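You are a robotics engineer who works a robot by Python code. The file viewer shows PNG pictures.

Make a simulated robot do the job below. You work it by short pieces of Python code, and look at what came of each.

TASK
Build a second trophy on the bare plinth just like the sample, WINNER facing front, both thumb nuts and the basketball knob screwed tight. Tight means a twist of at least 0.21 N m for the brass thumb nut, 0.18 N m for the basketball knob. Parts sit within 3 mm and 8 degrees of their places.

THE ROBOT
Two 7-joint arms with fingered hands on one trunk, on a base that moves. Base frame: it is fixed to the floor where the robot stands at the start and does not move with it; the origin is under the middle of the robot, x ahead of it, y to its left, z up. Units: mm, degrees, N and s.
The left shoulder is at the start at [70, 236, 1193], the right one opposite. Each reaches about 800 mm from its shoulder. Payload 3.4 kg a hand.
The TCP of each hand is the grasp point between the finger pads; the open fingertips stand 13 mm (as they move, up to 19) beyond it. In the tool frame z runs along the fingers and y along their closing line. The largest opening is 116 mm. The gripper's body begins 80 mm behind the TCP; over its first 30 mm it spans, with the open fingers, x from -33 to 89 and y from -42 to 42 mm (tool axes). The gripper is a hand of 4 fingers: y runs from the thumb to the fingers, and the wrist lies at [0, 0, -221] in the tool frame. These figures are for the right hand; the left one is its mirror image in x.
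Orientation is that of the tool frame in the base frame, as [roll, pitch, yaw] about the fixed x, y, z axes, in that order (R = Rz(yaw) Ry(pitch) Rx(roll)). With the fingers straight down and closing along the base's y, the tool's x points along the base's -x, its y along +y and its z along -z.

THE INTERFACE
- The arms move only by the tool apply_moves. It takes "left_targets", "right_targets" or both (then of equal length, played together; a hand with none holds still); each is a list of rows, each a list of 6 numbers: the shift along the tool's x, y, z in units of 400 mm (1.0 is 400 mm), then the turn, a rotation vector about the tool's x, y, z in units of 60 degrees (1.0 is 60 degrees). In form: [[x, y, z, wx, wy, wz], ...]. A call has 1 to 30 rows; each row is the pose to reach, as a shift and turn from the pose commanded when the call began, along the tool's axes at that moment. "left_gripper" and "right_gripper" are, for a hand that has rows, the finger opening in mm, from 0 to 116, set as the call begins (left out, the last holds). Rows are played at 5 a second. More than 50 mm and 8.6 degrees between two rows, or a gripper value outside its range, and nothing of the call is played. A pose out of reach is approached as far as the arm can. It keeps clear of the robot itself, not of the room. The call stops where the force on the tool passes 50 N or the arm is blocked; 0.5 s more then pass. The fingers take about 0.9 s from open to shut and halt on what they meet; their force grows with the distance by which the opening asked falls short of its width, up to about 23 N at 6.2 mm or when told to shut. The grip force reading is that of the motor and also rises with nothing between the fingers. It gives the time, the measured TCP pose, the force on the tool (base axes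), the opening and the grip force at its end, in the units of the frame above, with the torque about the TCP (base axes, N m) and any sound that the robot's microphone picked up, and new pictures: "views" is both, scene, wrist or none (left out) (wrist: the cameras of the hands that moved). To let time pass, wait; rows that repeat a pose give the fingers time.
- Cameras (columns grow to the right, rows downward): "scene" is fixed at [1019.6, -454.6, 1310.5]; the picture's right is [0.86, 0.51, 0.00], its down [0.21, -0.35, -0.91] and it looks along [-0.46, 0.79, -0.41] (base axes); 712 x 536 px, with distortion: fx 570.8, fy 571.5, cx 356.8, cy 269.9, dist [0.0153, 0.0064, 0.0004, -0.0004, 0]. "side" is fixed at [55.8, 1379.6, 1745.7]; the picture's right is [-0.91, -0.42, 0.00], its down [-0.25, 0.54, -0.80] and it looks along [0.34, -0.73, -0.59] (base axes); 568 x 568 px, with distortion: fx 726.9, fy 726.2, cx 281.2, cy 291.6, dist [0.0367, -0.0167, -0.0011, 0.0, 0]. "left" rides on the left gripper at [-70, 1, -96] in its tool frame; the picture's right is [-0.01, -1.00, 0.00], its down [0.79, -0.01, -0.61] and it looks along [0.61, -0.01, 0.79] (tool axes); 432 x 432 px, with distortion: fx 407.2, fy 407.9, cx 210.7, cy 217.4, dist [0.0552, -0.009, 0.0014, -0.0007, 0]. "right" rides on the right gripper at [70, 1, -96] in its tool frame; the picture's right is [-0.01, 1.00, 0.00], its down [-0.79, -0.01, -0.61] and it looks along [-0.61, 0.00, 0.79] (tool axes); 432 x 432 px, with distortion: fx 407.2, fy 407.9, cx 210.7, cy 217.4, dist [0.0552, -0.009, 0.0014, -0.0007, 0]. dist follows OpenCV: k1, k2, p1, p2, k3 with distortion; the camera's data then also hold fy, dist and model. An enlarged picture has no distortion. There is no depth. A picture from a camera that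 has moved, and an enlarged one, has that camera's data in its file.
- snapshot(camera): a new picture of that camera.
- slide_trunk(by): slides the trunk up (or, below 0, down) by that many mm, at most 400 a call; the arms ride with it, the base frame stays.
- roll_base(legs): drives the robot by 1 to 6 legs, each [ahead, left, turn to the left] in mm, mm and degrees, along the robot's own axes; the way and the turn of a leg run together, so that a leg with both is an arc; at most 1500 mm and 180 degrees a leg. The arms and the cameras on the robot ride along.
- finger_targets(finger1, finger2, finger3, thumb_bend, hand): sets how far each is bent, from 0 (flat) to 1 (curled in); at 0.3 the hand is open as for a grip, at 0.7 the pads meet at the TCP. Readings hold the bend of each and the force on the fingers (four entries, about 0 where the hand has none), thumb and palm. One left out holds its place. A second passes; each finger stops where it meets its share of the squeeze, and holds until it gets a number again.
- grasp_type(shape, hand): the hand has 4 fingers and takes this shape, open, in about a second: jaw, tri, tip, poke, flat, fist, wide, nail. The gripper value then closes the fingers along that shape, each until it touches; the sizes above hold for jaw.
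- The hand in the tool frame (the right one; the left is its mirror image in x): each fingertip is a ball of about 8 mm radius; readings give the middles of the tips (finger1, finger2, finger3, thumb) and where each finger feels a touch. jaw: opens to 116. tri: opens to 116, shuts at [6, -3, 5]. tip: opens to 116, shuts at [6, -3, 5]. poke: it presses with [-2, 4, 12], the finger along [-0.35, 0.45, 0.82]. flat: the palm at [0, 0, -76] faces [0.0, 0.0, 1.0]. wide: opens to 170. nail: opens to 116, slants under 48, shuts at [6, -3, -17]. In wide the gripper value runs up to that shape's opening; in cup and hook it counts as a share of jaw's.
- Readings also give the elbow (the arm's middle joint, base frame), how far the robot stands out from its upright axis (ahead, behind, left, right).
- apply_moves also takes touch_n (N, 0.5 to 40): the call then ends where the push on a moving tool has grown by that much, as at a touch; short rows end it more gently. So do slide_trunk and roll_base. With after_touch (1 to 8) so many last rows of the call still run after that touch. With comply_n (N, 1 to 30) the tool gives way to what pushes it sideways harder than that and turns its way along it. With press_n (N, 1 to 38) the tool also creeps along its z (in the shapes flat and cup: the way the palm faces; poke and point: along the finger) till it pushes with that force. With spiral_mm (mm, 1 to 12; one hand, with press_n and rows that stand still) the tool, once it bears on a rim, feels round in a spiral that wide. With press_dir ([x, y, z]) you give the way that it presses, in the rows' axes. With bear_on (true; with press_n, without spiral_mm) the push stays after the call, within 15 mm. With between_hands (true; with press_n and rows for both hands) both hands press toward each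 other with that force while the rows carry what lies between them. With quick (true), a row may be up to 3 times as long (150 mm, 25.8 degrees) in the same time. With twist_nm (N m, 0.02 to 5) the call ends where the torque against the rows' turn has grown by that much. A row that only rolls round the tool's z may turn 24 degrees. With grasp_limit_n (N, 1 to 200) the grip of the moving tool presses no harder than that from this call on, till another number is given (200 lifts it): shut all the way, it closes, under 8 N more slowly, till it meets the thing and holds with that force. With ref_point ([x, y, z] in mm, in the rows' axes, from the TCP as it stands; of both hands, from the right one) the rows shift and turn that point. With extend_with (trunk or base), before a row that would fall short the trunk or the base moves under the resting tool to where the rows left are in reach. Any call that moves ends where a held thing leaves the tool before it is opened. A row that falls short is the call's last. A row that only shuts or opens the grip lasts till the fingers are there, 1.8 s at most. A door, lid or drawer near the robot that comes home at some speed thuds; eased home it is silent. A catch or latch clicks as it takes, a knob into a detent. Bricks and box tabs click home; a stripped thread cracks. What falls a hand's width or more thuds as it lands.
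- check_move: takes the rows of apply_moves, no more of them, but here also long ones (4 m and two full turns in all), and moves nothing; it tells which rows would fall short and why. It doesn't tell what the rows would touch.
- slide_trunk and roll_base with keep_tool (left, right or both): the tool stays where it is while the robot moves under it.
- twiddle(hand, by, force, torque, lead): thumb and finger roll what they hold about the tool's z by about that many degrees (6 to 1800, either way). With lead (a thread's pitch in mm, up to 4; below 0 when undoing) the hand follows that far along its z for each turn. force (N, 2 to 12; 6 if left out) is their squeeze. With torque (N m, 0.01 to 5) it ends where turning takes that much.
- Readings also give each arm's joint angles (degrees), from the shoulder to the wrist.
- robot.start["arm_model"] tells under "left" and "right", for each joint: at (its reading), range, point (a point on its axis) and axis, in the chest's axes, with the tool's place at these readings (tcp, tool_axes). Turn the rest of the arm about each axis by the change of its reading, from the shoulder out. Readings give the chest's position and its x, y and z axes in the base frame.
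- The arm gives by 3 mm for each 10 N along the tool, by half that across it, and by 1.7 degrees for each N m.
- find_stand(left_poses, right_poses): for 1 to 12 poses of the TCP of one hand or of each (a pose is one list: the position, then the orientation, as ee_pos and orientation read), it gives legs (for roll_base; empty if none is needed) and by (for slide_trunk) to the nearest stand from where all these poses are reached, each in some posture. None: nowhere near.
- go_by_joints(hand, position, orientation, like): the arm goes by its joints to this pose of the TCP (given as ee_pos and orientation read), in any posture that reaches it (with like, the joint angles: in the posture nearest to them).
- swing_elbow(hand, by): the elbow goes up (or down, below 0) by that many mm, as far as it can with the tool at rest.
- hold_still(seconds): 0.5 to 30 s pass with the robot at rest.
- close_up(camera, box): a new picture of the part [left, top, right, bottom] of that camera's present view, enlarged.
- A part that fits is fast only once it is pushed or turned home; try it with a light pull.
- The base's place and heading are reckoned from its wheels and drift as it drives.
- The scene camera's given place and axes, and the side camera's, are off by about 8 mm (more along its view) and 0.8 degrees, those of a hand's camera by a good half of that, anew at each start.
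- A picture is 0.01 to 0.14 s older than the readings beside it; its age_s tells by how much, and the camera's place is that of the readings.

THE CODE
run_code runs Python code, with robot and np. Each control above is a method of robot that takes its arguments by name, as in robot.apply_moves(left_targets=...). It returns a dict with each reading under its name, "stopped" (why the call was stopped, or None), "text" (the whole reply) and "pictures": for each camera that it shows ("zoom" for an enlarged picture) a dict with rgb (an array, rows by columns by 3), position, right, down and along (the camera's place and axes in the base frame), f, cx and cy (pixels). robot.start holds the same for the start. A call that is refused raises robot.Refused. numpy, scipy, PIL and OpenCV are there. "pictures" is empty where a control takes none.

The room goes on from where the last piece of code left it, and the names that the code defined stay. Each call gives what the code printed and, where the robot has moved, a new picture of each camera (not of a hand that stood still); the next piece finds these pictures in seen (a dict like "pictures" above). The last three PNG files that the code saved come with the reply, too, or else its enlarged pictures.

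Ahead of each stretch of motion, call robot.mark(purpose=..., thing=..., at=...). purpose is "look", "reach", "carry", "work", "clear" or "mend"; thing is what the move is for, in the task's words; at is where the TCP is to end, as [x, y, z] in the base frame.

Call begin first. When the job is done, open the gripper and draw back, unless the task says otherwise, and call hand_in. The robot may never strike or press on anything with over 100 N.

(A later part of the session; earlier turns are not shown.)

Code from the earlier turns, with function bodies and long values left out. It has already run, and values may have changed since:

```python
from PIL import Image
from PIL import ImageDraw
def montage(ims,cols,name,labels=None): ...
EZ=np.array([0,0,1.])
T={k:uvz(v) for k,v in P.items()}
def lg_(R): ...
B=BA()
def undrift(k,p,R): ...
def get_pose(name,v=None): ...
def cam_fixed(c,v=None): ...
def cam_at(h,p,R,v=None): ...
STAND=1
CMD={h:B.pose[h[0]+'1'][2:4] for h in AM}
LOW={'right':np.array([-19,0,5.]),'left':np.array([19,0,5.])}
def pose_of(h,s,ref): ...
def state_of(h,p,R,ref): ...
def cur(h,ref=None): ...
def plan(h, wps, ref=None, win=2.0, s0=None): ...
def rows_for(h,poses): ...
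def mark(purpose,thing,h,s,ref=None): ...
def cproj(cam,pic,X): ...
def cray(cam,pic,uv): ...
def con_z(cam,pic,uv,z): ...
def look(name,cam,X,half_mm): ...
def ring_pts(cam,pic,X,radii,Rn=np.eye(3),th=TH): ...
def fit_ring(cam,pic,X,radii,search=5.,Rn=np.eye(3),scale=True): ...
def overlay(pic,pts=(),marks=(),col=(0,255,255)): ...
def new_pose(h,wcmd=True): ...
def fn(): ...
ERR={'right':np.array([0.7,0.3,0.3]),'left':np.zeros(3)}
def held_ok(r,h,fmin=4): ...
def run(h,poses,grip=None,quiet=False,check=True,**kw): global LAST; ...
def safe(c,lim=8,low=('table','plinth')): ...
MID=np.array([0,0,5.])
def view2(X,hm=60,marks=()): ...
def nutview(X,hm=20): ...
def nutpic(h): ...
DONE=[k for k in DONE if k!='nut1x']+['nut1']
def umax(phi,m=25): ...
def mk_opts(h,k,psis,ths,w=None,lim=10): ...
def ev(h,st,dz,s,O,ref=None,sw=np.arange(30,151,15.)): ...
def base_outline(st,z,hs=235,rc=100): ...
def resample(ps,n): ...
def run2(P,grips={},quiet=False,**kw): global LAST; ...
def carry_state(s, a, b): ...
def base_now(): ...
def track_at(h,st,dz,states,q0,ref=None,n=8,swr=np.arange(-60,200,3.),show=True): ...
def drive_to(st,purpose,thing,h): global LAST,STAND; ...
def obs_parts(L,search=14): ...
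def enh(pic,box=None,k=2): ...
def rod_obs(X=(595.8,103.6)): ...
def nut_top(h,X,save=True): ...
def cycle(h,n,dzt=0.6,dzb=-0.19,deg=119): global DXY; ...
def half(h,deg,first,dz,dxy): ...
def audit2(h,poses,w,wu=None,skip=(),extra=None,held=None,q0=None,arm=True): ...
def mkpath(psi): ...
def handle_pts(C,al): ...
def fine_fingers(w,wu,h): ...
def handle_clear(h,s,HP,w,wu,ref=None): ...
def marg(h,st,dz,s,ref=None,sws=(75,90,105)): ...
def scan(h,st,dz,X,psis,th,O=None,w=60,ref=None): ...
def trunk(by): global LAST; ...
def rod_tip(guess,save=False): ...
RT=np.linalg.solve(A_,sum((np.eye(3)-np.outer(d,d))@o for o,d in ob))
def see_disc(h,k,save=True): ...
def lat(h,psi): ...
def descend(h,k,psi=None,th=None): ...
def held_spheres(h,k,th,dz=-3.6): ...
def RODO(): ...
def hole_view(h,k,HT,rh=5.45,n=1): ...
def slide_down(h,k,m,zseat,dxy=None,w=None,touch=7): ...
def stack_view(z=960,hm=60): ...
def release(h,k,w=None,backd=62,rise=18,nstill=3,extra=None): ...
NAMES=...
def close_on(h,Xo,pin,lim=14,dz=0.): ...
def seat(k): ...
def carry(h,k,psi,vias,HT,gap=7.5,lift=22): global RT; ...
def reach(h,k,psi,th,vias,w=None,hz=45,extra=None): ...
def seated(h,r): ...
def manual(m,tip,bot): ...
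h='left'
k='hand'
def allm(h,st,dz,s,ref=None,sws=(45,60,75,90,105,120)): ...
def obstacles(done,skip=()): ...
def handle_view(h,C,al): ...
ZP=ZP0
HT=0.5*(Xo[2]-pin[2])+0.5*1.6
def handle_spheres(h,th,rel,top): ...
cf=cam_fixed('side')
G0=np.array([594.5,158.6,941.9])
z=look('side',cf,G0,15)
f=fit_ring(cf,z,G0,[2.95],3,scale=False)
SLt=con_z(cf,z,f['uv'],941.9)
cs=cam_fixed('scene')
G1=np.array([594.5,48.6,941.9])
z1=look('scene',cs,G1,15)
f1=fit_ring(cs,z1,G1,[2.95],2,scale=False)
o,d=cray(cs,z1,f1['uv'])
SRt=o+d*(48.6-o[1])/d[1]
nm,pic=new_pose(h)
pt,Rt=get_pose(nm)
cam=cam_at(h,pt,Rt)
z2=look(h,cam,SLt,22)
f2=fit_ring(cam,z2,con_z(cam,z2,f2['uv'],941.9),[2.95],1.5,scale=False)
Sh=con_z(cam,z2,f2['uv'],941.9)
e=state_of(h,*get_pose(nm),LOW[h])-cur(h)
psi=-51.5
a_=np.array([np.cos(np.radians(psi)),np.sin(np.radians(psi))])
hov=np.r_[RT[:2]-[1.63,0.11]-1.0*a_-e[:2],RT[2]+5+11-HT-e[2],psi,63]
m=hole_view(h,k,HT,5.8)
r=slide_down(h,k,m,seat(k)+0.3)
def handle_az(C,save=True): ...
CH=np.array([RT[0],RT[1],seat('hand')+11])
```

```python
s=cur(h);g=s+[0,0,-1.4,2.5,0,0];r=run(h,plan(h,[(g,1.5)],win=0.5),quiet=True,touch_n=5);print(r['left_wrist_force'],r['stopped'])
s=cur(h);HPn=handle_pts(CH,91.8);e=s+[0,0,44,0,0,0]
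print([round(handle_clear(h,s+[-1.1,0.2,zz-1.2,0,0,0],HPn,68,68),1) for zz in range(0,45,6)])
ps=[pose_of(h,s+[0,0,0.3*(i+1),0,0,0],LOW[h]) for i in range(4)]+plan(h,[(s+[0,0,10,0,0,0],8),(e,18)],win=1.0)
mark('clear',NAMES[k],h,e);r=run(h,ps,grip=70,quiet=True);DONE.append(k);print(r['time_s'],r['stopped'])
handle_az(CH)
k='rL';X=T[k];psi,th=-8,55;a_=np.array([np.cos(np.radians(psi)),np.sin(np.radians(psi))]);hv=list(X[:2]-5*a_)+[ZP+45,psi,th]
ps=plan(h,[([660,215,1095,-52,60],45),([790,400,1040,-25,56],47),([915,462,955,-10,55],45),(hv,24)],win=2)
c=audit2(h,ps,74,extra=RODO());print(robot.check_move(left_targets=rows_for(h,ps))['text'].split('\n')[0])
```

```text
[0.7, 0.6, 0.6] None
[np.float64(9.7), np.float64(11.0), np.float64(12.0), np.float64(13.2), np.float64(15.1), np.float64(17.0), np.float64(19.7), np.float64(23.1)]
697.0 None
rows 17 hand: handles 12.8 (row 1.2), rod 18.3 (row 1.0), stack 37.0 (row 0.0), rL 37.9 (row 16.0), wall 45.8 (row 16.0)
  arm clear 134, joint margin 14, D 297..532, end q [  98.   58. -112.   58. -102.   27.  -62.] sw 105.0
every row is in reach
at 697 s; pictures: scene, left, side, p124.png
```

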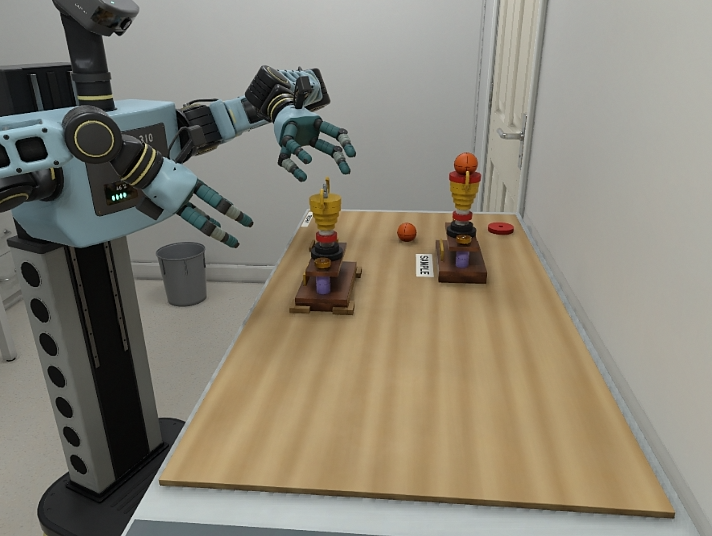

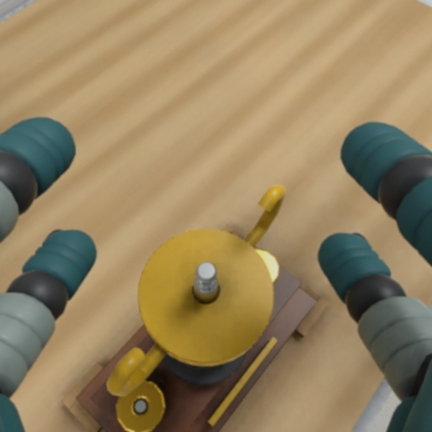

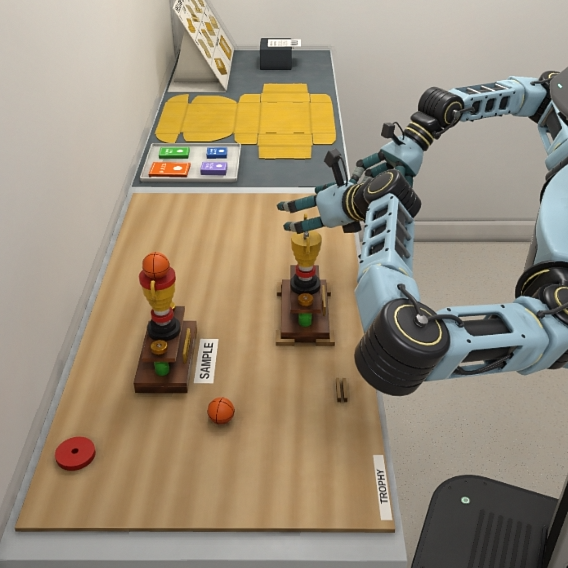

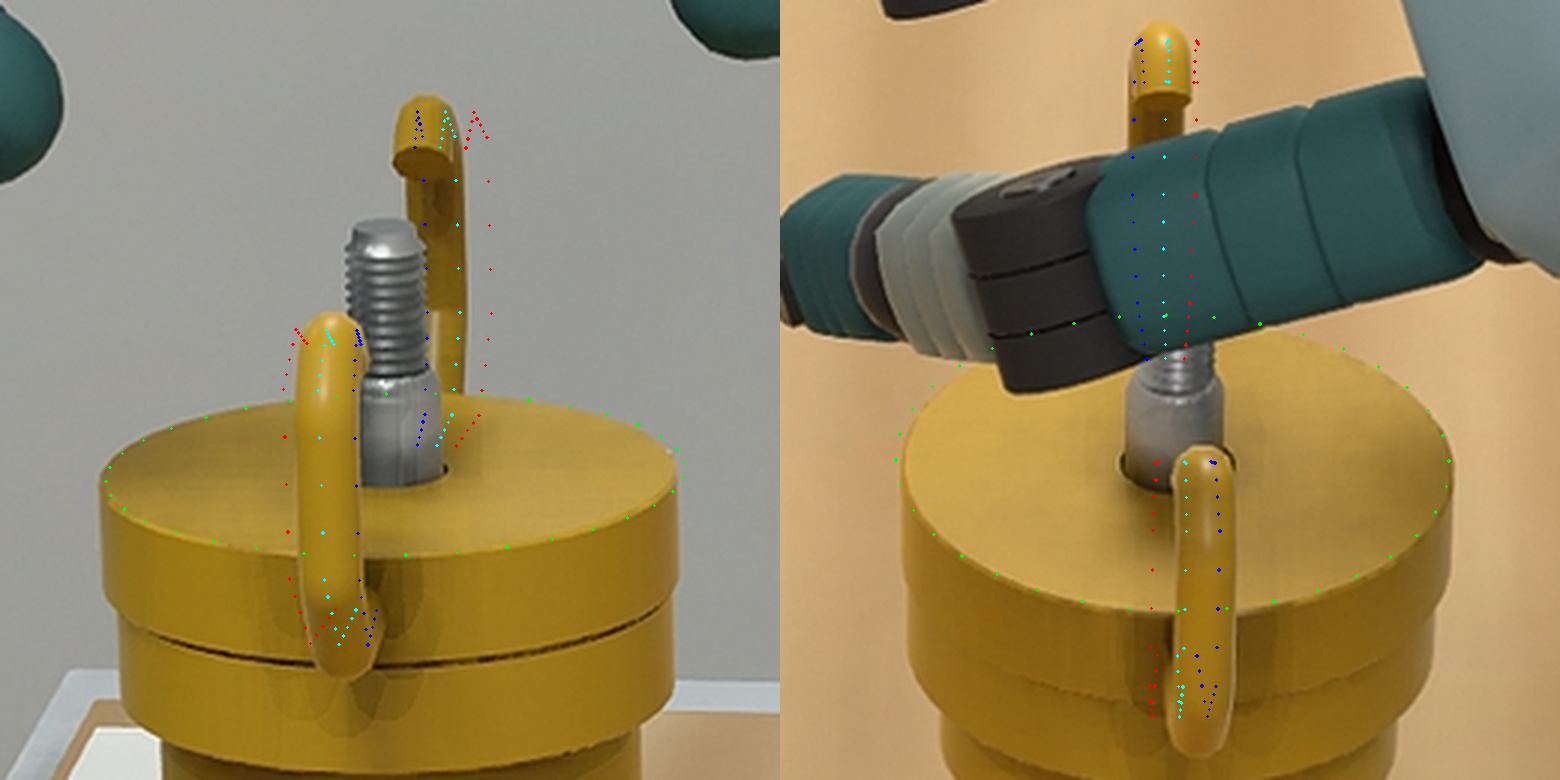

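```python
safe(c,10);mark('reach',NAMES[k],h,[X[0],X[1],ZP,psi,th]);r=run(h,ps,grip=74)
ZP=868.4;Xo,pin=descend(h,k)
```

```text
t 701.7 stopped: None | meas [951.99 457.5  908.62  -8.19  54.6   -0.23] | meas-cmd [-1.38 -4.32 -4.38 -0.19 -0.4  -0.23] 
  F [-0.56  0.7  -0.2 ] Tq [ 0.    0.01 -0.01] w 74.2 gf 0.2 ff [0.0, 0.0, 0.0, 0.0, 0.0, 0.0] 
  q [92.9, 59.3, -102.2, 60.2, -106.6, 30.3, -61.6] elbow [ 490.57  578.97 1092.7 ] chest z 1091.1
  > left joints allow a turn about the tool's z of: [110.0, -240.0]
rL seen [958.36 462.01 869.77] [29.85  5.4 ] [0.97 0.94] pinch [952.02 457.38 907.91] disc-pinch [  6.34   4.62 -38.14]
rows 7 hand: table 6.4 (row 6.0), wall 39.5 (row 5.5), splinth 81.4 (row 6.0), sdeck 93.1 (row 0.0), snutL 105.8 (row 0.0)
  arm clear 105, joint margin 46, D 533..542, end q [  85.   56.  -98.   53. -105.   26.  -66.] sw 99.0
t 703.9 stopped: None | meas [959.48 463.37 868.42  -8.27  54.6   -0.29] | meas-cmd [-0.15 -2.48 -5.07 -0.27 -0.4  -0.29] 
  F [ 0.65 -0.74  0.2 ] Tq [0.02 0.04 0.01] w 74.2 gf 0.1 ff [0.1, 0.0, 0.0, 0.0, 0.0, 0.0] 
  q [87.4, 56.4, -102.0, 54.0, -103.6, 24.9, -64.5] elbow [ 499.83  564.97 1075.  ] chest z 1091.1
  > left joints allow a turn about the tool's z of: [110.0, -240.0]
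rL seen [957.71 462.45 869.77] [29.81  5.37] [0.96 0.97] pinch [959.34 463.4  868.87] disc-pinch [-1.63 -0.95  0.89]
at 704 s; pictures: scene, left, side, p125.png
```

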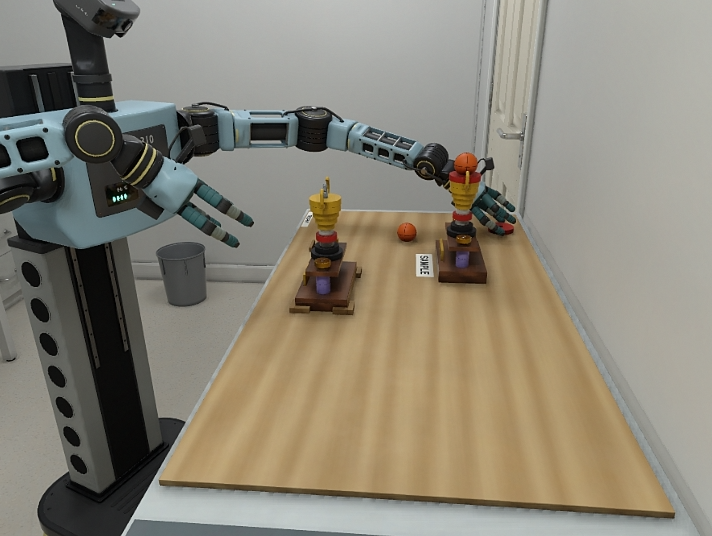

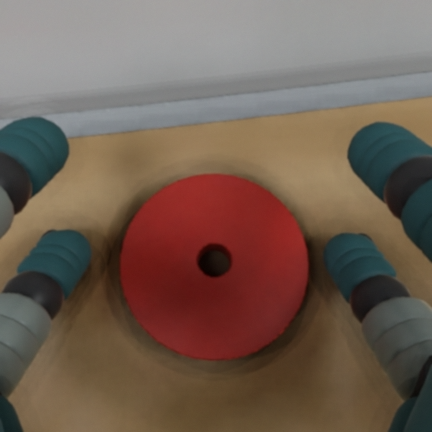

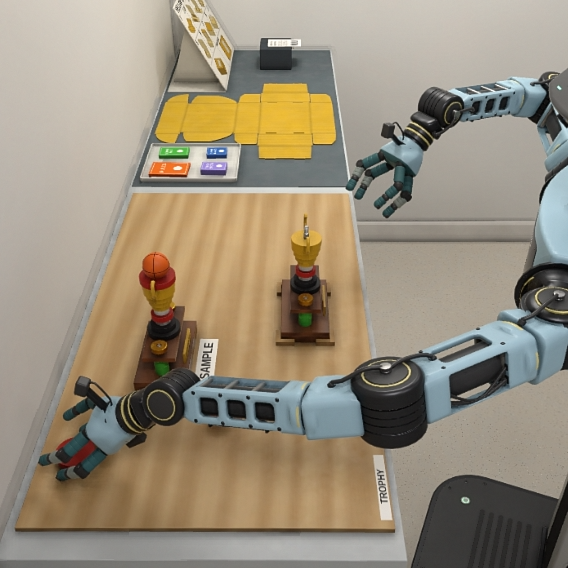

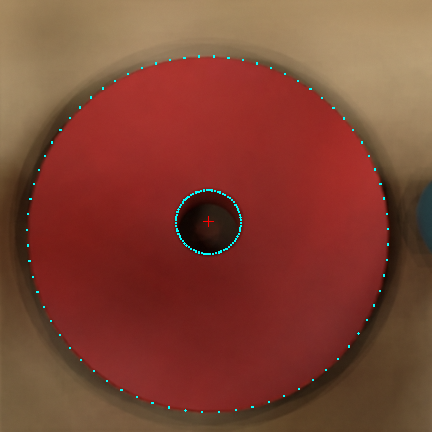

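```python
ERR['left']=np.array([-0.5,-0.5,-3.0])
r=close_on(h,Xo,pin,dz=-0.6);Xo,pin=see_disc(h,k,save=False);HT=0.5*(Xo[2]-pin[2])+0.5*1.6
r=carry(h,k,-88,[(800,400,1020,-32,47),(640,215,1104,-76,47),(596,112,1102,-88,34)],HT,gap=11,lift=26)
m=hole_view(h,k,HT,5.8)
```

```text
t 707.3 ff [0.0, 11.3, 11.4, 0.1, 0.0, 0.0] F [0.4, 0.6, -0.2] tips [[-19.5, 5.7, 5.4], [18.9, 35.5, 5.5], [18.4, -33.8, 3.6], [-19.2, -5.1, 3.9]]
rL seen [958.26 462.33 869.77] [30.36  5.71] [0.47 0.75] pinch [957.8  460.56 868.21] disc-pinch [0.46 1.77 1.56]
rows 19 hand: table 8.0 (row 0.0), handles 9.0 (row 18.0), rod 14.0 (row 18.0), stack 38.1 (row 18.0), wall 46.7 (row 0.0)
  arm clear 103, joint margin 21, D 379..539, end q [ 127.   53. -109.  107.  -47.   42. -114.] sw 102.0
t 712.6 m-c [-1.53 -0.9  -0.92  0.08  0.2  -0.46] rod [ 594.41  103.51 1060.94] [1.]
pinch [ 592.8   103.42 1083.03] top [ 594.9   103.09 1084.61] [30.08  5.69] [0.38 0.78] hole [ 594.86  103.12 1084.61] [5.73] 
tip [ 594.65  103.04 1060.94] [2.93] [0.57] tip-bottom [ -0.21  -0.08 -13.06]
at 713 s; pictures: scene, left, side, p126.png
```

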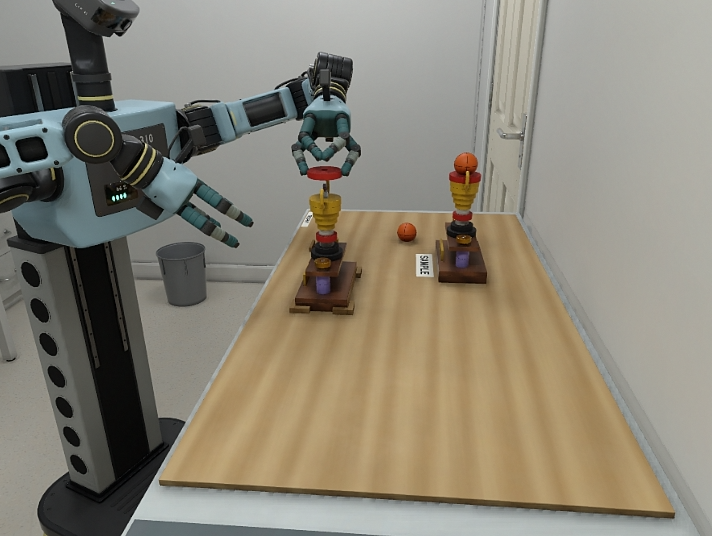

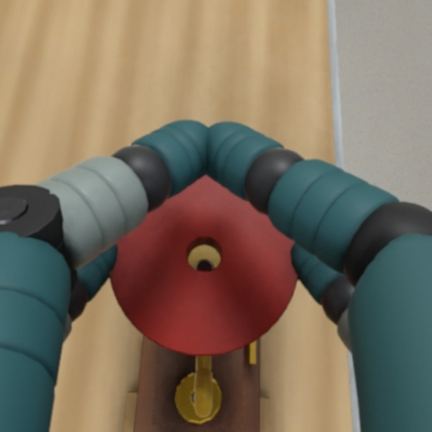

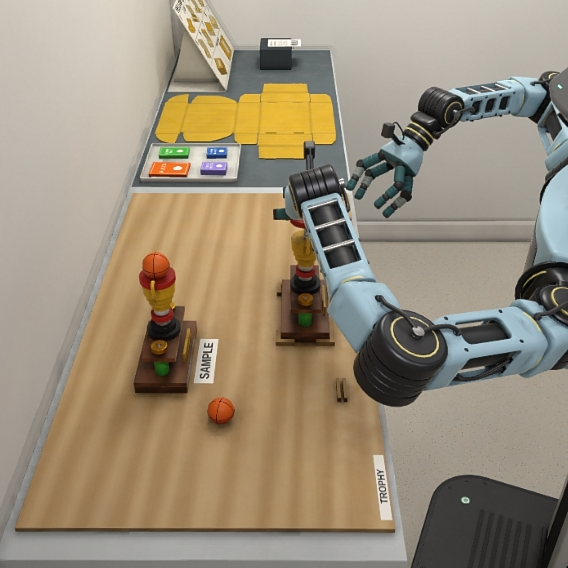

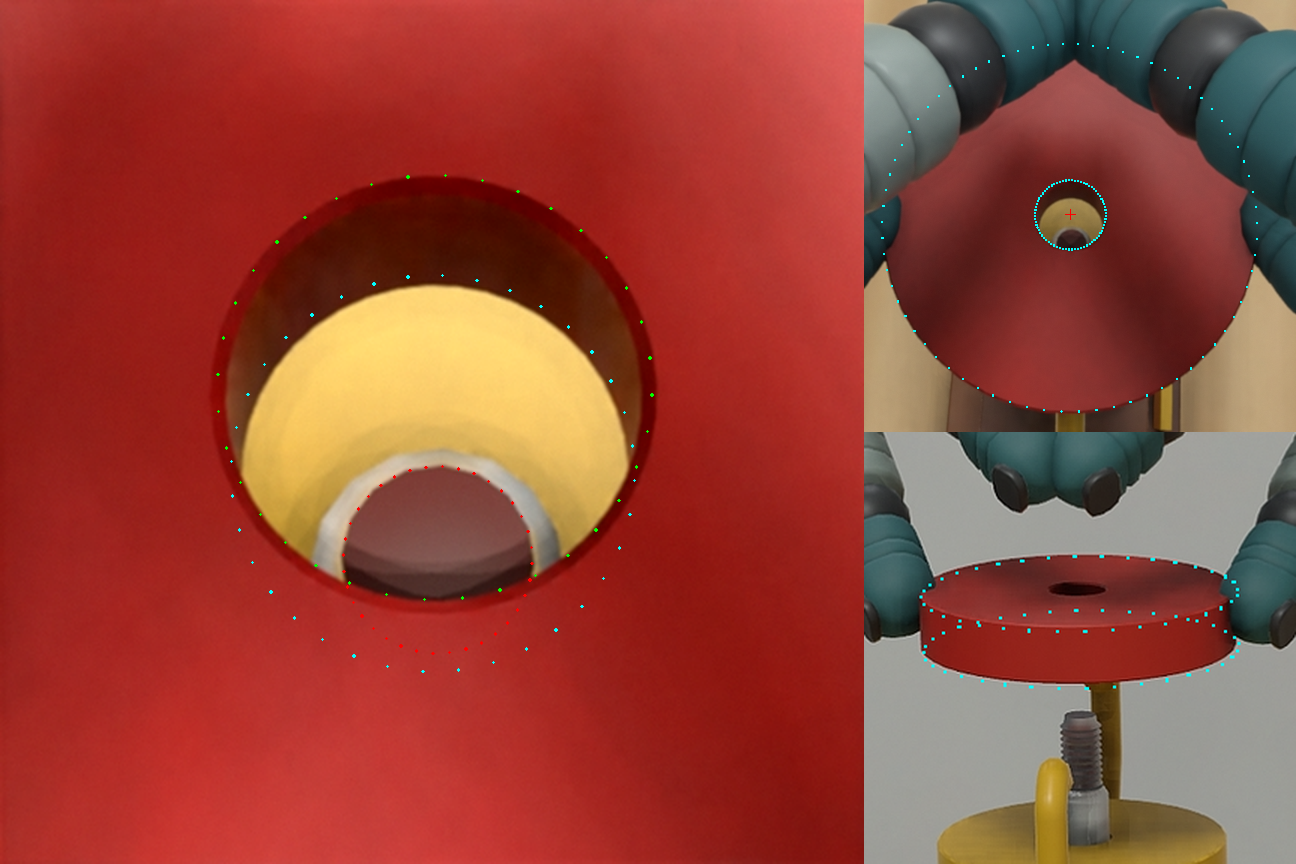

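```python
cl=[round(handle_clear(h,[593,103.5,1045.5,-88,55],HPn,w,wu),1) for w,wu in((53,-4),(53,20),(72,72))];print(cl);assert min(cl)>3
r=slide_down(h,k,m,seat(k)-0.3,dxy=(-0.15,-0.15),touch=6);print(seated(h,r));handle_az(CH)
```

```text
[np.float64(12.1), np.float64(17.1), np.float64(29.3)]
rows 8 hand: rod 16.2 (row 7.0), sL 108.3 (row 7.0), sR 109.1 (row 7.0), deck 112.7 (row 7.0), plate 134.6 (row 7.0)
  arm clear 162, joint margin 34, D 378..389, end q [ 104.   57.  -89.  110.  -65.   46. -106.] sw 90.0
t 717.2 stopped: None | meas [ 593.6   103.92 1046.14  -87.92   55.2    -0.46] | meas-cmd [-0.56  0.08 -0.41  0.08  0.2  -0.46] 
  F [-0.62 -0.38 -0.7 ] Tq [ 0.01 -0.    0.04] w 13.1 gf 13.8 ff [0.0, 10.2, 10.2, 0.0, 0.0, 0.0] 
  q [104.1, 57.0, -88.9, 110.6, -64.7, 45.4, -105.8] elbow [ 494.6  569.6 1137.5] chest z 1093.2
  > left joints allow a turn about the tool's z of: [70.0, -320.0]
left to go 0.0
True
at 717 s; pictures: scene, left, side, p127.png
```

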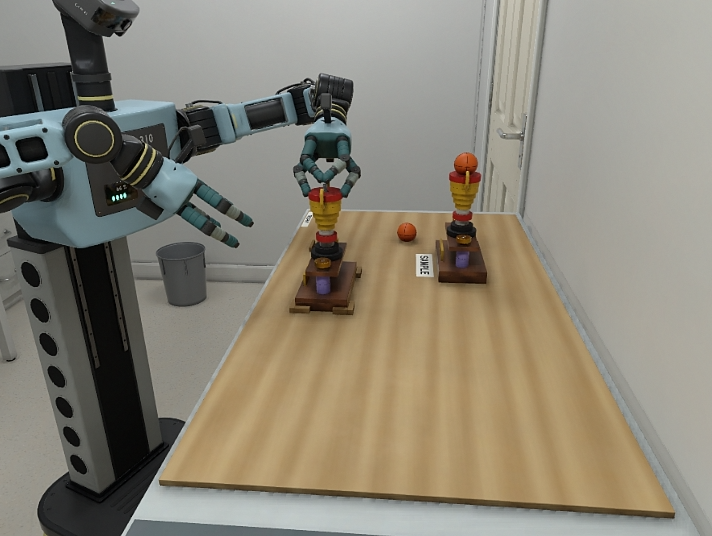

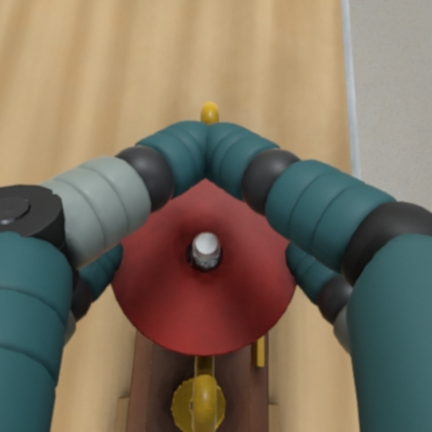

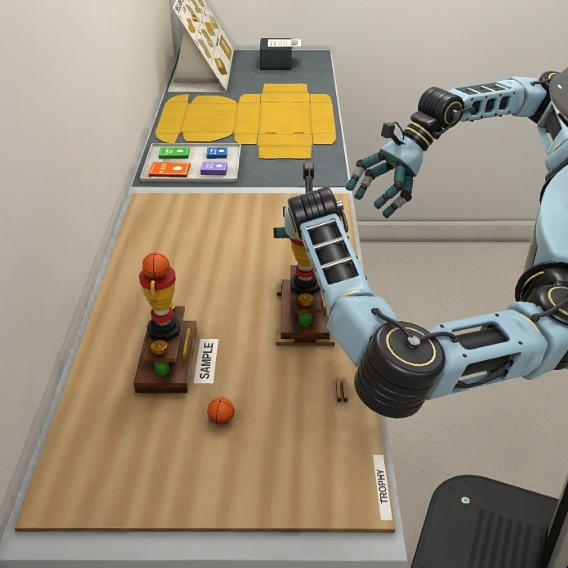

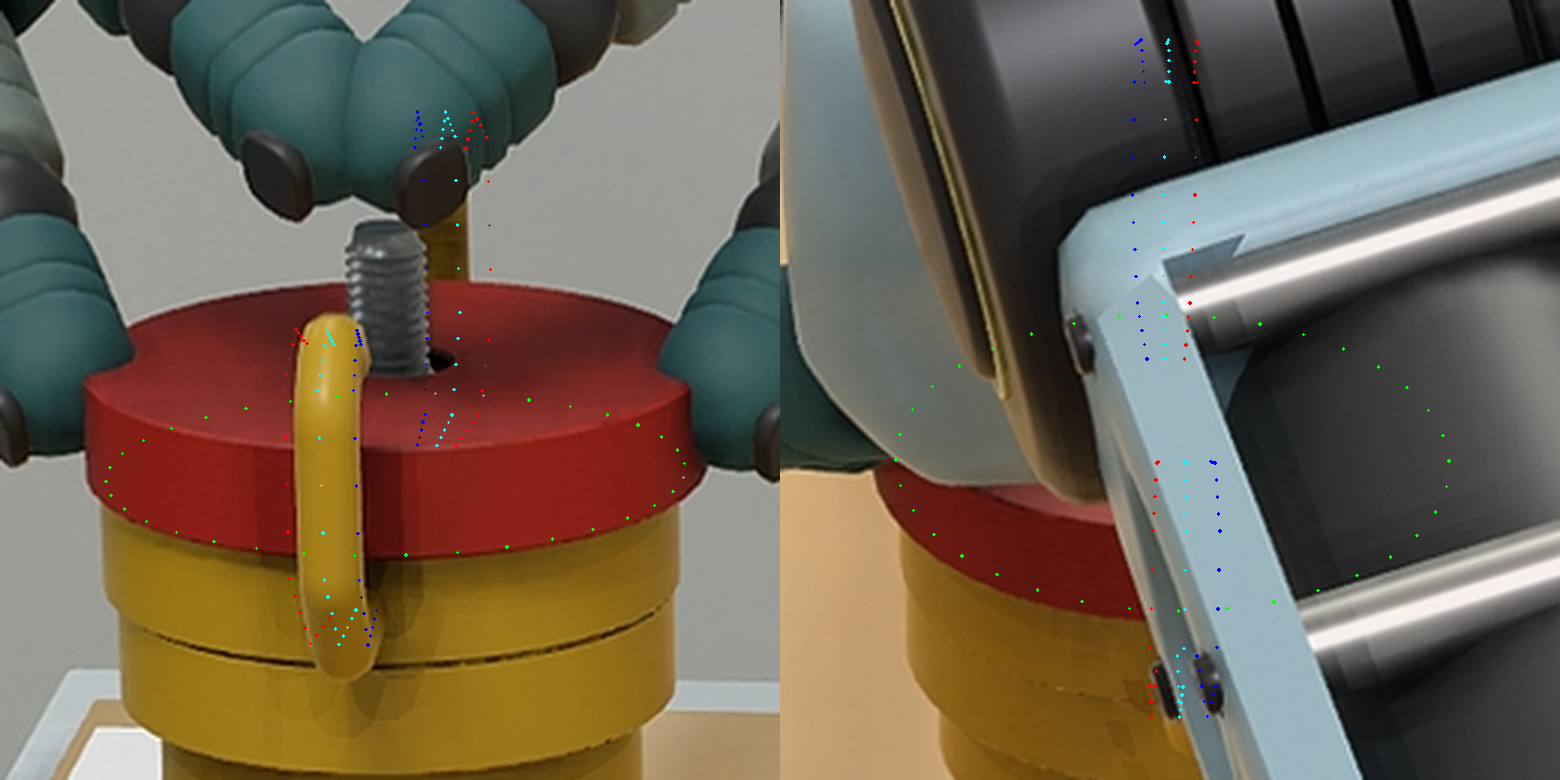

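```python
s=cur(h);e=s+[0,4,42,0,0,0]
ps=[pose_of(h,s+[0,0,0.3*(i+1),0,0,0],LOW[h]) for i in range(4)]+plan(h,[(s+[0,0,10,0,0,0],8),(e,20)],win=1.0)
mark('clear',NAMES[k],h,e);r=run(h,ps,grip=72,quiet=True);DONE.append(k);print(r['time_s'],r['stopped'])
k='ball';X=T[k];hv=[X[0],X[1],940,-20,0]
ps=plan(h,[([655,235,1095,-65,35],45),([725,360,1010,-28,5],45),(hv,26)],ref=MID,win=2)
c=audit2(h,ps,72,extra=RODO());safe(c,12)
mark('reach',NAMES[k],h,[X[0],X[1],878,-20,0],MID);r=run(h,ps,grip=44)
def sphere_pts(cam,pic,X,r_):
    d=X-cam[0];D=np.linalg.norm(d);d=d/D;e1=np.cross(d,EZ if abs(d[2])<0.95 else [1,0,0]);e1/=np.linalg.norm(e1);e2=np.cross(d,e1)
    return X-d*r_*r_/D,r_*np.sqrt(1-(r_/D)**2),np.stack([e1,e2,d],1)
def fit_ball(cam,pic,X,search=5,r_=20.):
    Xc,rr,Rn=sphere_pts(cam,pic,np.array(X,float),r_);f=fit_ring(cam,pic,Xc,[rr],search,Rn=Rn,scale=False);f['r']=f['radii'][0]/rr*r_;return f
def see_ball(h,X,save=True):
    nm,pic=new_pose(h);pt,Rt=get_pose(nm);cam=cam_at(h,pt,Rt);z=look(h,cam,X,28);f=fit_ball(cam,z,X);Xo=con_z(cam,z,f['uv'],X[2]);mid=pt+Rt@MID
    if save: overlay(z,f['pts'],[f['uv']]).save(fn())
    print('ball',Xo,'r',round(f['r'],2),f['ok'],'mid',mid,'ball-mid',Xo-mid);return Xo,mid
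Xo,mid=see_ball(h,X);view2(X,30);
```

```text
720.0 None
rows 15 hand: handles 19.0 (row 1.8), stack 33.9 (row 0.5), rod 37.4 (row 0.2), ball 42.8 (row 14.0), shand 52.9 (row 11.8)
  arm clear 117, joint margin 17, D 386..490, end q [102.  57. -94.  76. -85.  97. -69.] sw 90.0
t 723.5 stopped: None | meas [717.48 387.65 939.1  -20.36  -0.3   -0.3 ] | meas-cmd [-1.57 -0.93 -0.9  -0.36 -0.3  -0.3 ] 
  F [-0.37  0.39  0.8 ] Tq [-0.01 -0.04  0.03] w 44.7 gf 0.2 ff [0.0, 0.0, 0.0, 0.0, 0.0, 0.1] 
  q [110.7, 55.9, -107.7, 76.6, -78.4, 92.4, -69.2] elbow [ 493.56  568.54 1145.5 ] chest z 1093.5
  > left joints allow a turn about the tool's z of: [100.0, -240.0]
ball [735.56 381.8  877.59] r 20.92 [0.42] mid [735.67 380.78 938.56] ball-mid [ -0.12   1.02 -60.97]
at 723 s; pictures: scene, left, side, p128.png, p129.png
```

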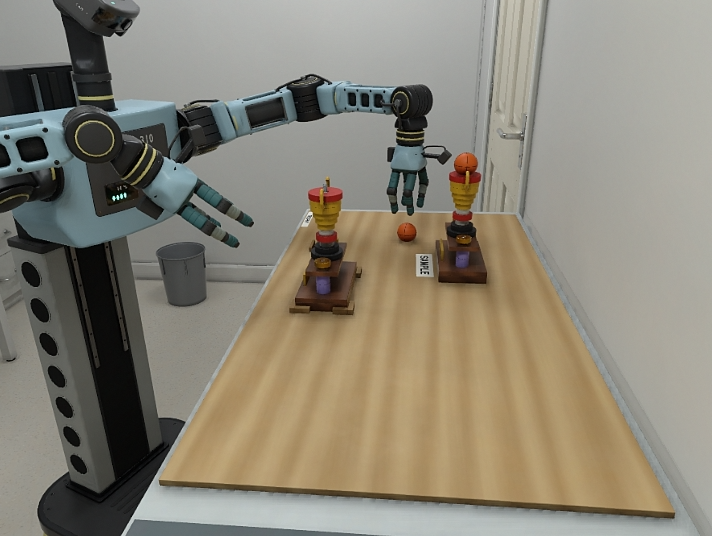

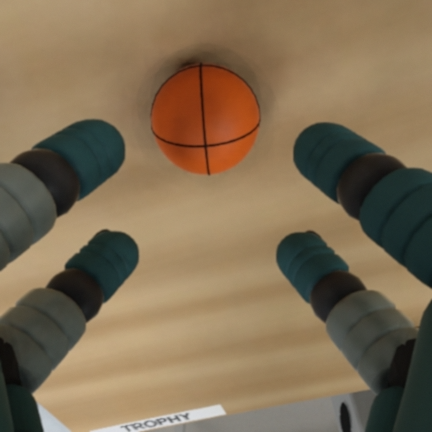

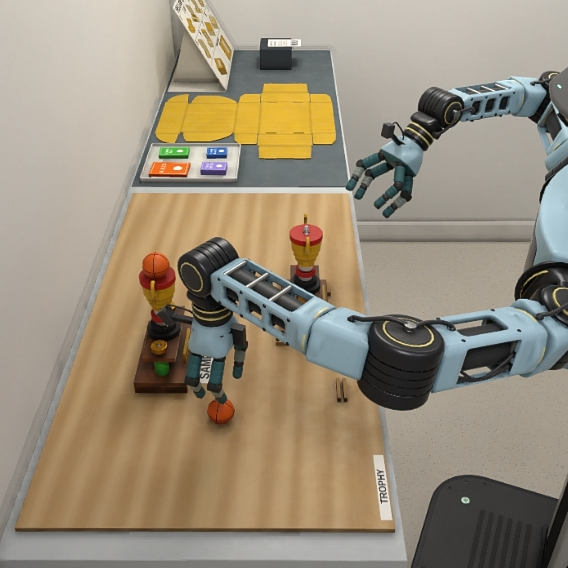

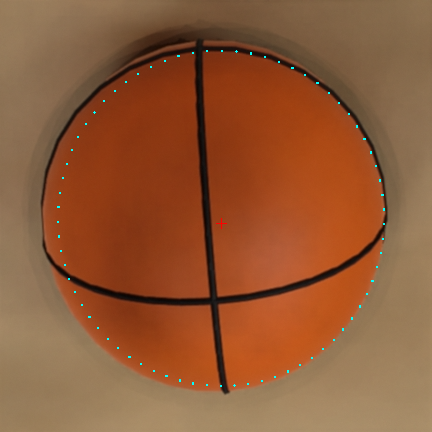

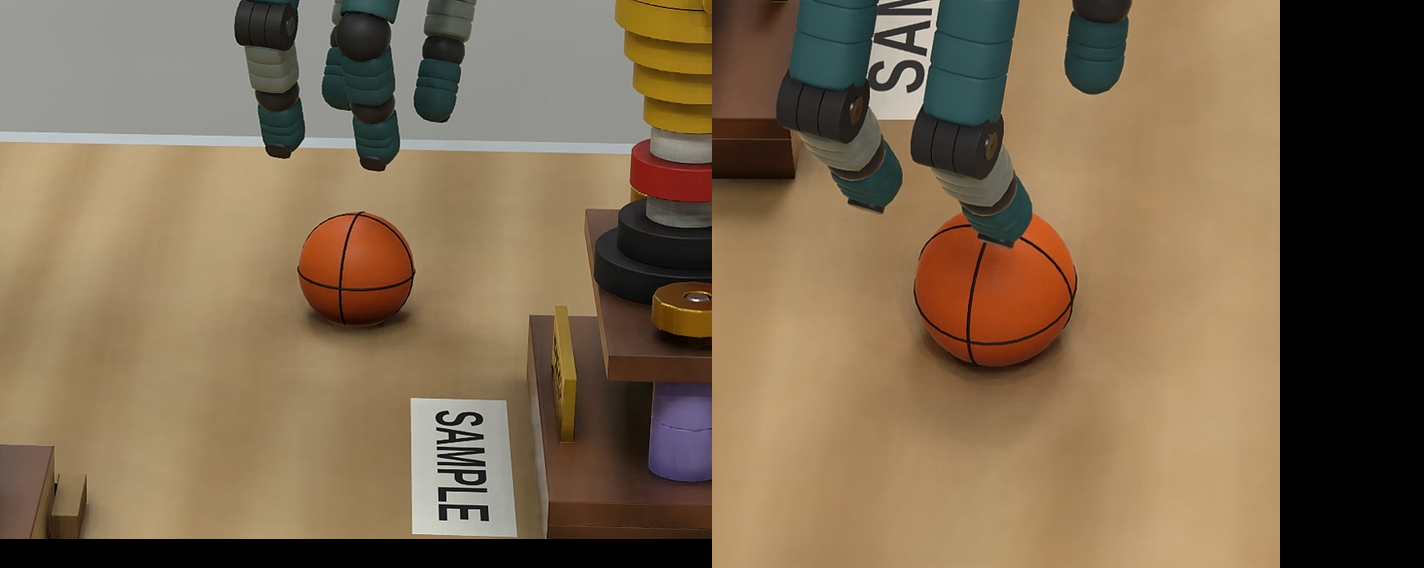

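```python
RB=22.
def fit_ball(cam,pic,X,search=5,r_=None):
    r_=r_ or RB;Xc,rr,Rn=sphere_pts(cam,pic,np.array(X,float),r_);f=fit_ring(cam,pic,Xc,[rr],search,Rn=Rn,scale=False);f['r']=f['radii'][0]/rr*r_;return f
def tri_ball(G,save=True,cams=('scene','side'),search=4):
    ob=[];ims=[]
    for c in cams:
        cf=cam_fixed(c);z=look(c,cf,np.array(G,float),30);f=fit_ball(cf,z,G,search);ob.append(cray(cf,z,f['uv']));u,v=f['uv'];print(c,round(f['r'],2),f['ok'],end='; ')
        ims.append(overlay(z,f['pts']).crop((int(u-144),int(v-144),int(u+144),int(v+144))).resize((576,576),Image.LANCZOS))
    if save: montage(ims,2,fn())
    if len(ob)==1: o,d=ob[0];return o+d*(G[1]-o[1])/d[1]
    A_=sum(np.eye(3)-np.outer(d,d) for o,d in ob);return np.linalg.solve(A_,sum((np.eye(3)-np.outer(d,d))@o for o,d in ob))
print('loose',tri_ball(T['ball'],save=False));SB=tri_ball([843.7,238.4,1067]);print('sample',SB)
Xo,mid=see_ball(h,X)
```

```text
scene 21.77 [0.74]; side 21.88 [0.71]; loose [736.84 382.45 877.67]
scene 22.13 [0.81]; side 21.89 [0.74]; sample [ 844.66  238.34 1067.25]
ball [736.16 382.63 877.59] r 21.84 [0.78] mid [735.67 380.78 938.56] ball-mid [  0.49   1.85 -60.97]
at 723 s; pictures: p130.png, p131.png
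```

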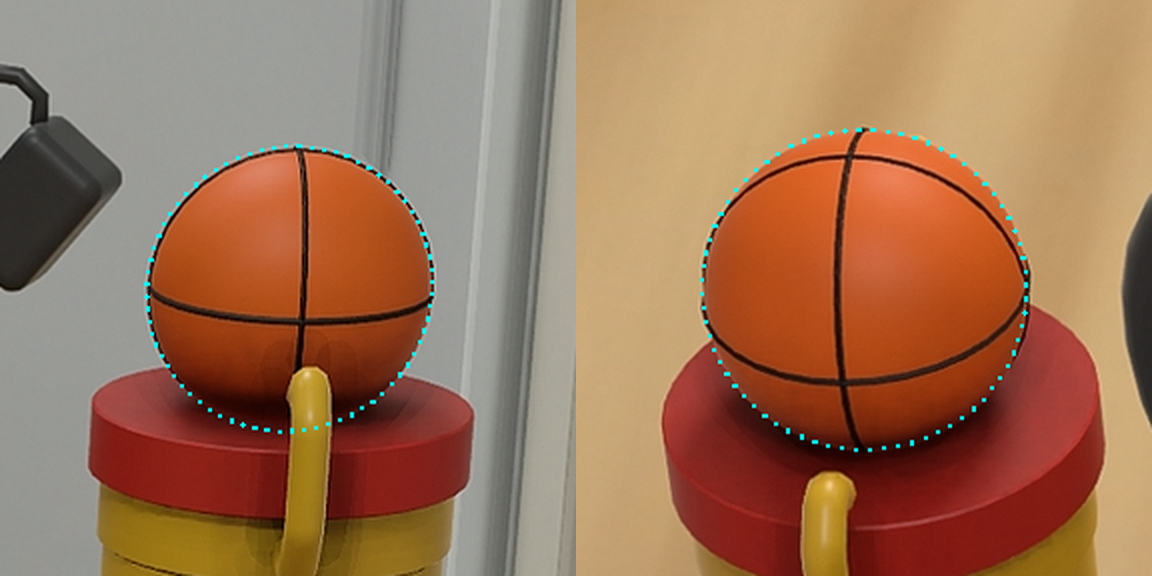

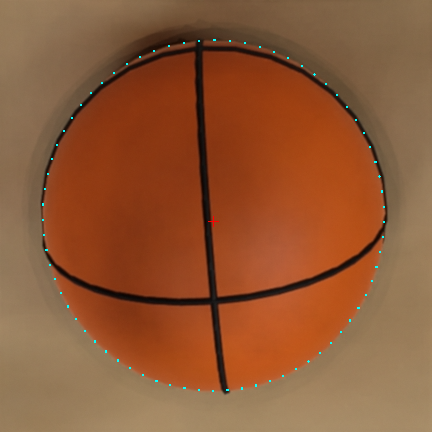

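```python
RB=21.9;s=cur(h,MID);g=s.copy();g[:2]+=(Xo-mid)[:2]-lat(h,s[3]);g[2]+=877.6+2.0-mid[2];a=g.copy();a[2]+=30
ps=plan(h,[(a,12),(g,5)],ref=MID,win=1.0);c=audit2(h,ps,44,skip=['ball']);safe(c,6)
r=run(h,ps,touch_n=4,quiet=True);assert not r['stopped']
Xo,mid=see_ball(h,X,save=False)
s=cur(h,MID);d=np.r_[(Xo-mid)[:2]-lat(h,s[3]),0];print('corr',d);assert np.linalg.norm(d)<3.5
ps=[pose_of(h,s+np.r_[d*min(1,0.8+0.2*i),0,0,0]+[0,0,0,0.08*i,0,0],MID) for i in range(7)]
r=run(h,ps,grip=0,grasp_limit_n=14,check=False);print(r['left_fingertips'],r['left_touch'])
Xo,mid=see_ball(h,X);view2(X,30);
```

```text
rows 10 hand: table 13.9 (row 9.0), splinth 51.0 (row 9.0), snutL 56.4 (row 9.0), shand 56.8 (row 0.0), sdeck 58.3 (row 9.0)
  arm clear 94, joint margin 24, D 485..489, end q [ 103.   57. -107.   78.  -82.   86.  -69.] sw 99.0
ball [736.39 382.48 877.59] r 21.82 [0.79] mid [736.01 382.8  878.32] ball-mid [ 0.37 -0.31 -0.73]
corr [ 0.17 -0.88  0.  ]
t 728.6 stopped: None | meas [717.85 388.42 878.33 -19.96  -0.4   -0.4 ] | meas-cmd [-1.6  -0.41 -2.71 -0.44 -0.4  -0.4 ] 
  F [-0.55  0.48 -0.3 ] Tq [ 0.01 -0.02 -0.02] w 25.7 gf 13.9 ff [11.9, 12.5, 11.5, 0.0, 12.1, 0.0] 
  q [104.4, 57.0, -108.8, 78.6, -80.6, 85.1, -68.1] elbow [ 494.9   570.02 1127.8 ] chest z 1093.5
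  > left joints allow a turn about the tool's z of: [100.0, -240.0]
[[-19.3, 18.9, 4.0], [18.9, 19.2, 3.6], [19.2, -17.8, 3.6], [-19.1, -18.4, 2.3]] [[-14.9, 15.1, 5.6], [16.2, 15.8, 3.3], [15.2, -14.1, 5.5], [-15.8, -14.9, 3.2]]
ball [735.38 383.59 877.59] r 21.83 [0.64] mid [735.12 381.69 877.98] ball-mid [ 0.26  1.9  -0.4 ]
at 729 s; pictures: scene, left, side, p132.png, p133.png
```

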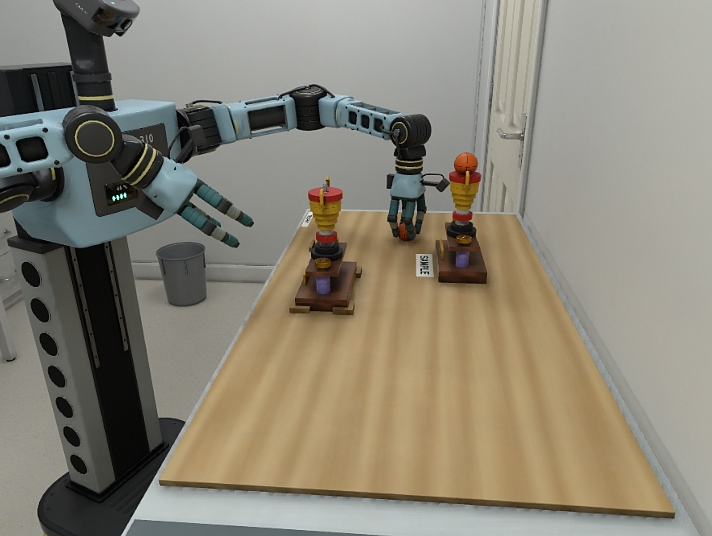

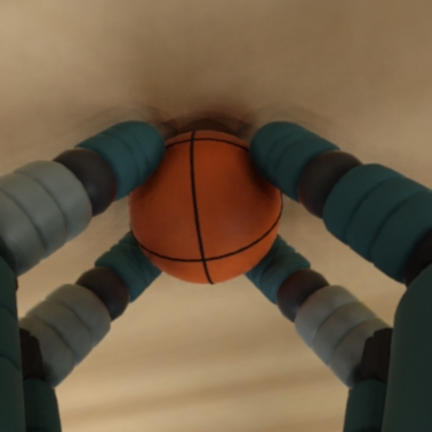

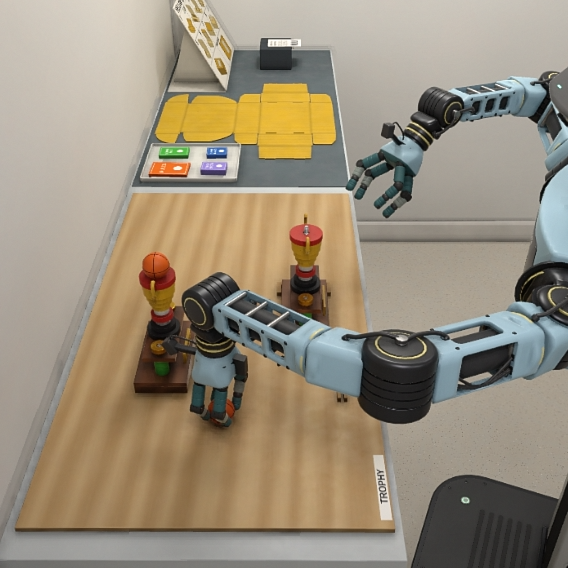

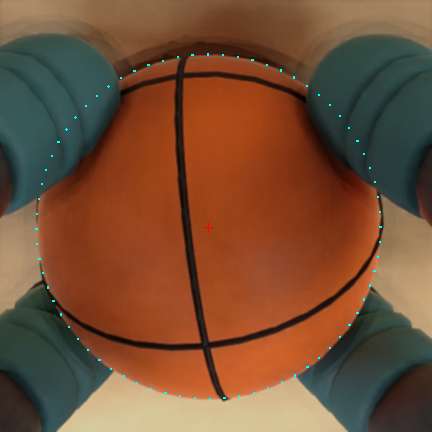

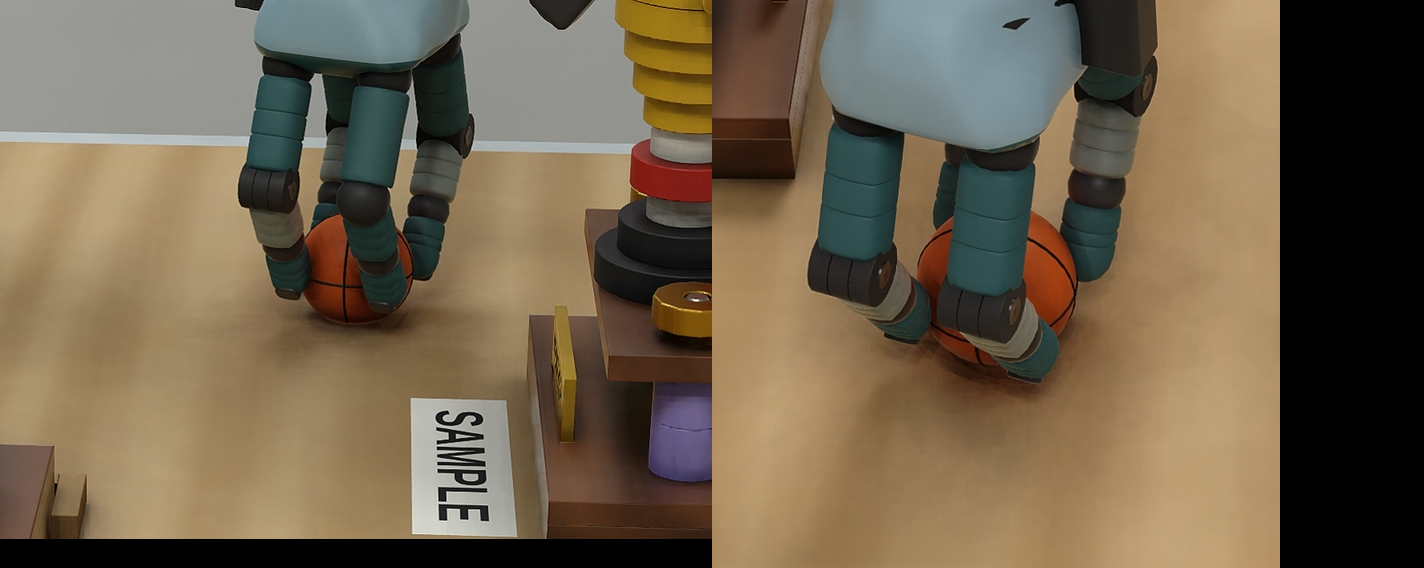

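```python
def rows_for(h,poses):
    p0,R0_=CMD[h];rows=[];prev=np.zeros(3)
    for p,R in poses:
        p,R=undrift(STAND,p,R);v=lg_(R0_.T@R);n=np.linalg.norm(v)
        if n>1e-6: v=min([v,v-360*v/n,v+360*v/n],key=lambda x:np.linalg.norm(x-prev))
        prev=v;rows.append([float(x) for x in np.concatenate([R0_.T@(p-p0)/400,v/60])])
    return rows
def held4(r,f=5):
    ff=r['left_finger forces'];assert min(ff[0],ff[1],ff[2],ff[4])>f,ff
mark('carry',NAMES[k],h,[RT[0],RT[1],1073,165,0],MID)
r=trunk(170);held4(r)
s=cur(h,MID);hov=[RT[0]+1.2,RT[1]+0.8,1121,168,0]
ps=plan(h,[([690,290,1112,35,0],42),(hov,34)],ref=MID,win=2,am=14)
c=audit2(h,ps,26,skip=['ball'],held=[(0,0,5.4,22)],extra=RODO());safe(c,15)
print(robot.check_move(left_targets=rows_for(h,ps))['text'].split('\n')[0])
r=run(h,ps,quick=True);held4(r)
```

```text
trunk 166.20000000000005 None [('left', array([-1.2 , -0.04, -3.71])), ('right', array([-0.57, -2.31, -0.21]))]
rows 16 hand: handles 32.1 (row 13.2), rod 37.4 (row 14.0), stack 49.4 (row 12.5), scol 79.2 (row 2.2), shand 96.3 (row 0.8)
  arm clear 191, joint margin 14, D 458..483, end q [107.  21. -98.  81. -74.  91. 158.] sw 102.0
every row is in reach
t 736.1 stopped: None | meas [ 610.74   99.09 1119.9   167.74    0.6    -0.1 ] | meas-cmd [-3.45 -1.28 -1.1  -0.26  0.6  -0.1 ] 
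  F [-0.34  0.93 -0.5 ] Tq [ 0.05 -0.02  0.02] w 24.9 gf 14.5 ff [13.2, 13.7, 14.5, 0.0, 13.6, 0.0] 
  q [119.6, 17.6, -115.7, 81.3, -59.0, 80.5, 154.2] elbow [ 507.51  397.91 1384.1 ] chest z 1261.9
  > left joints allow a turn about the tool's z of: [330.0, -20.0]
at 736 s; pictures: scene, right, left, side
```

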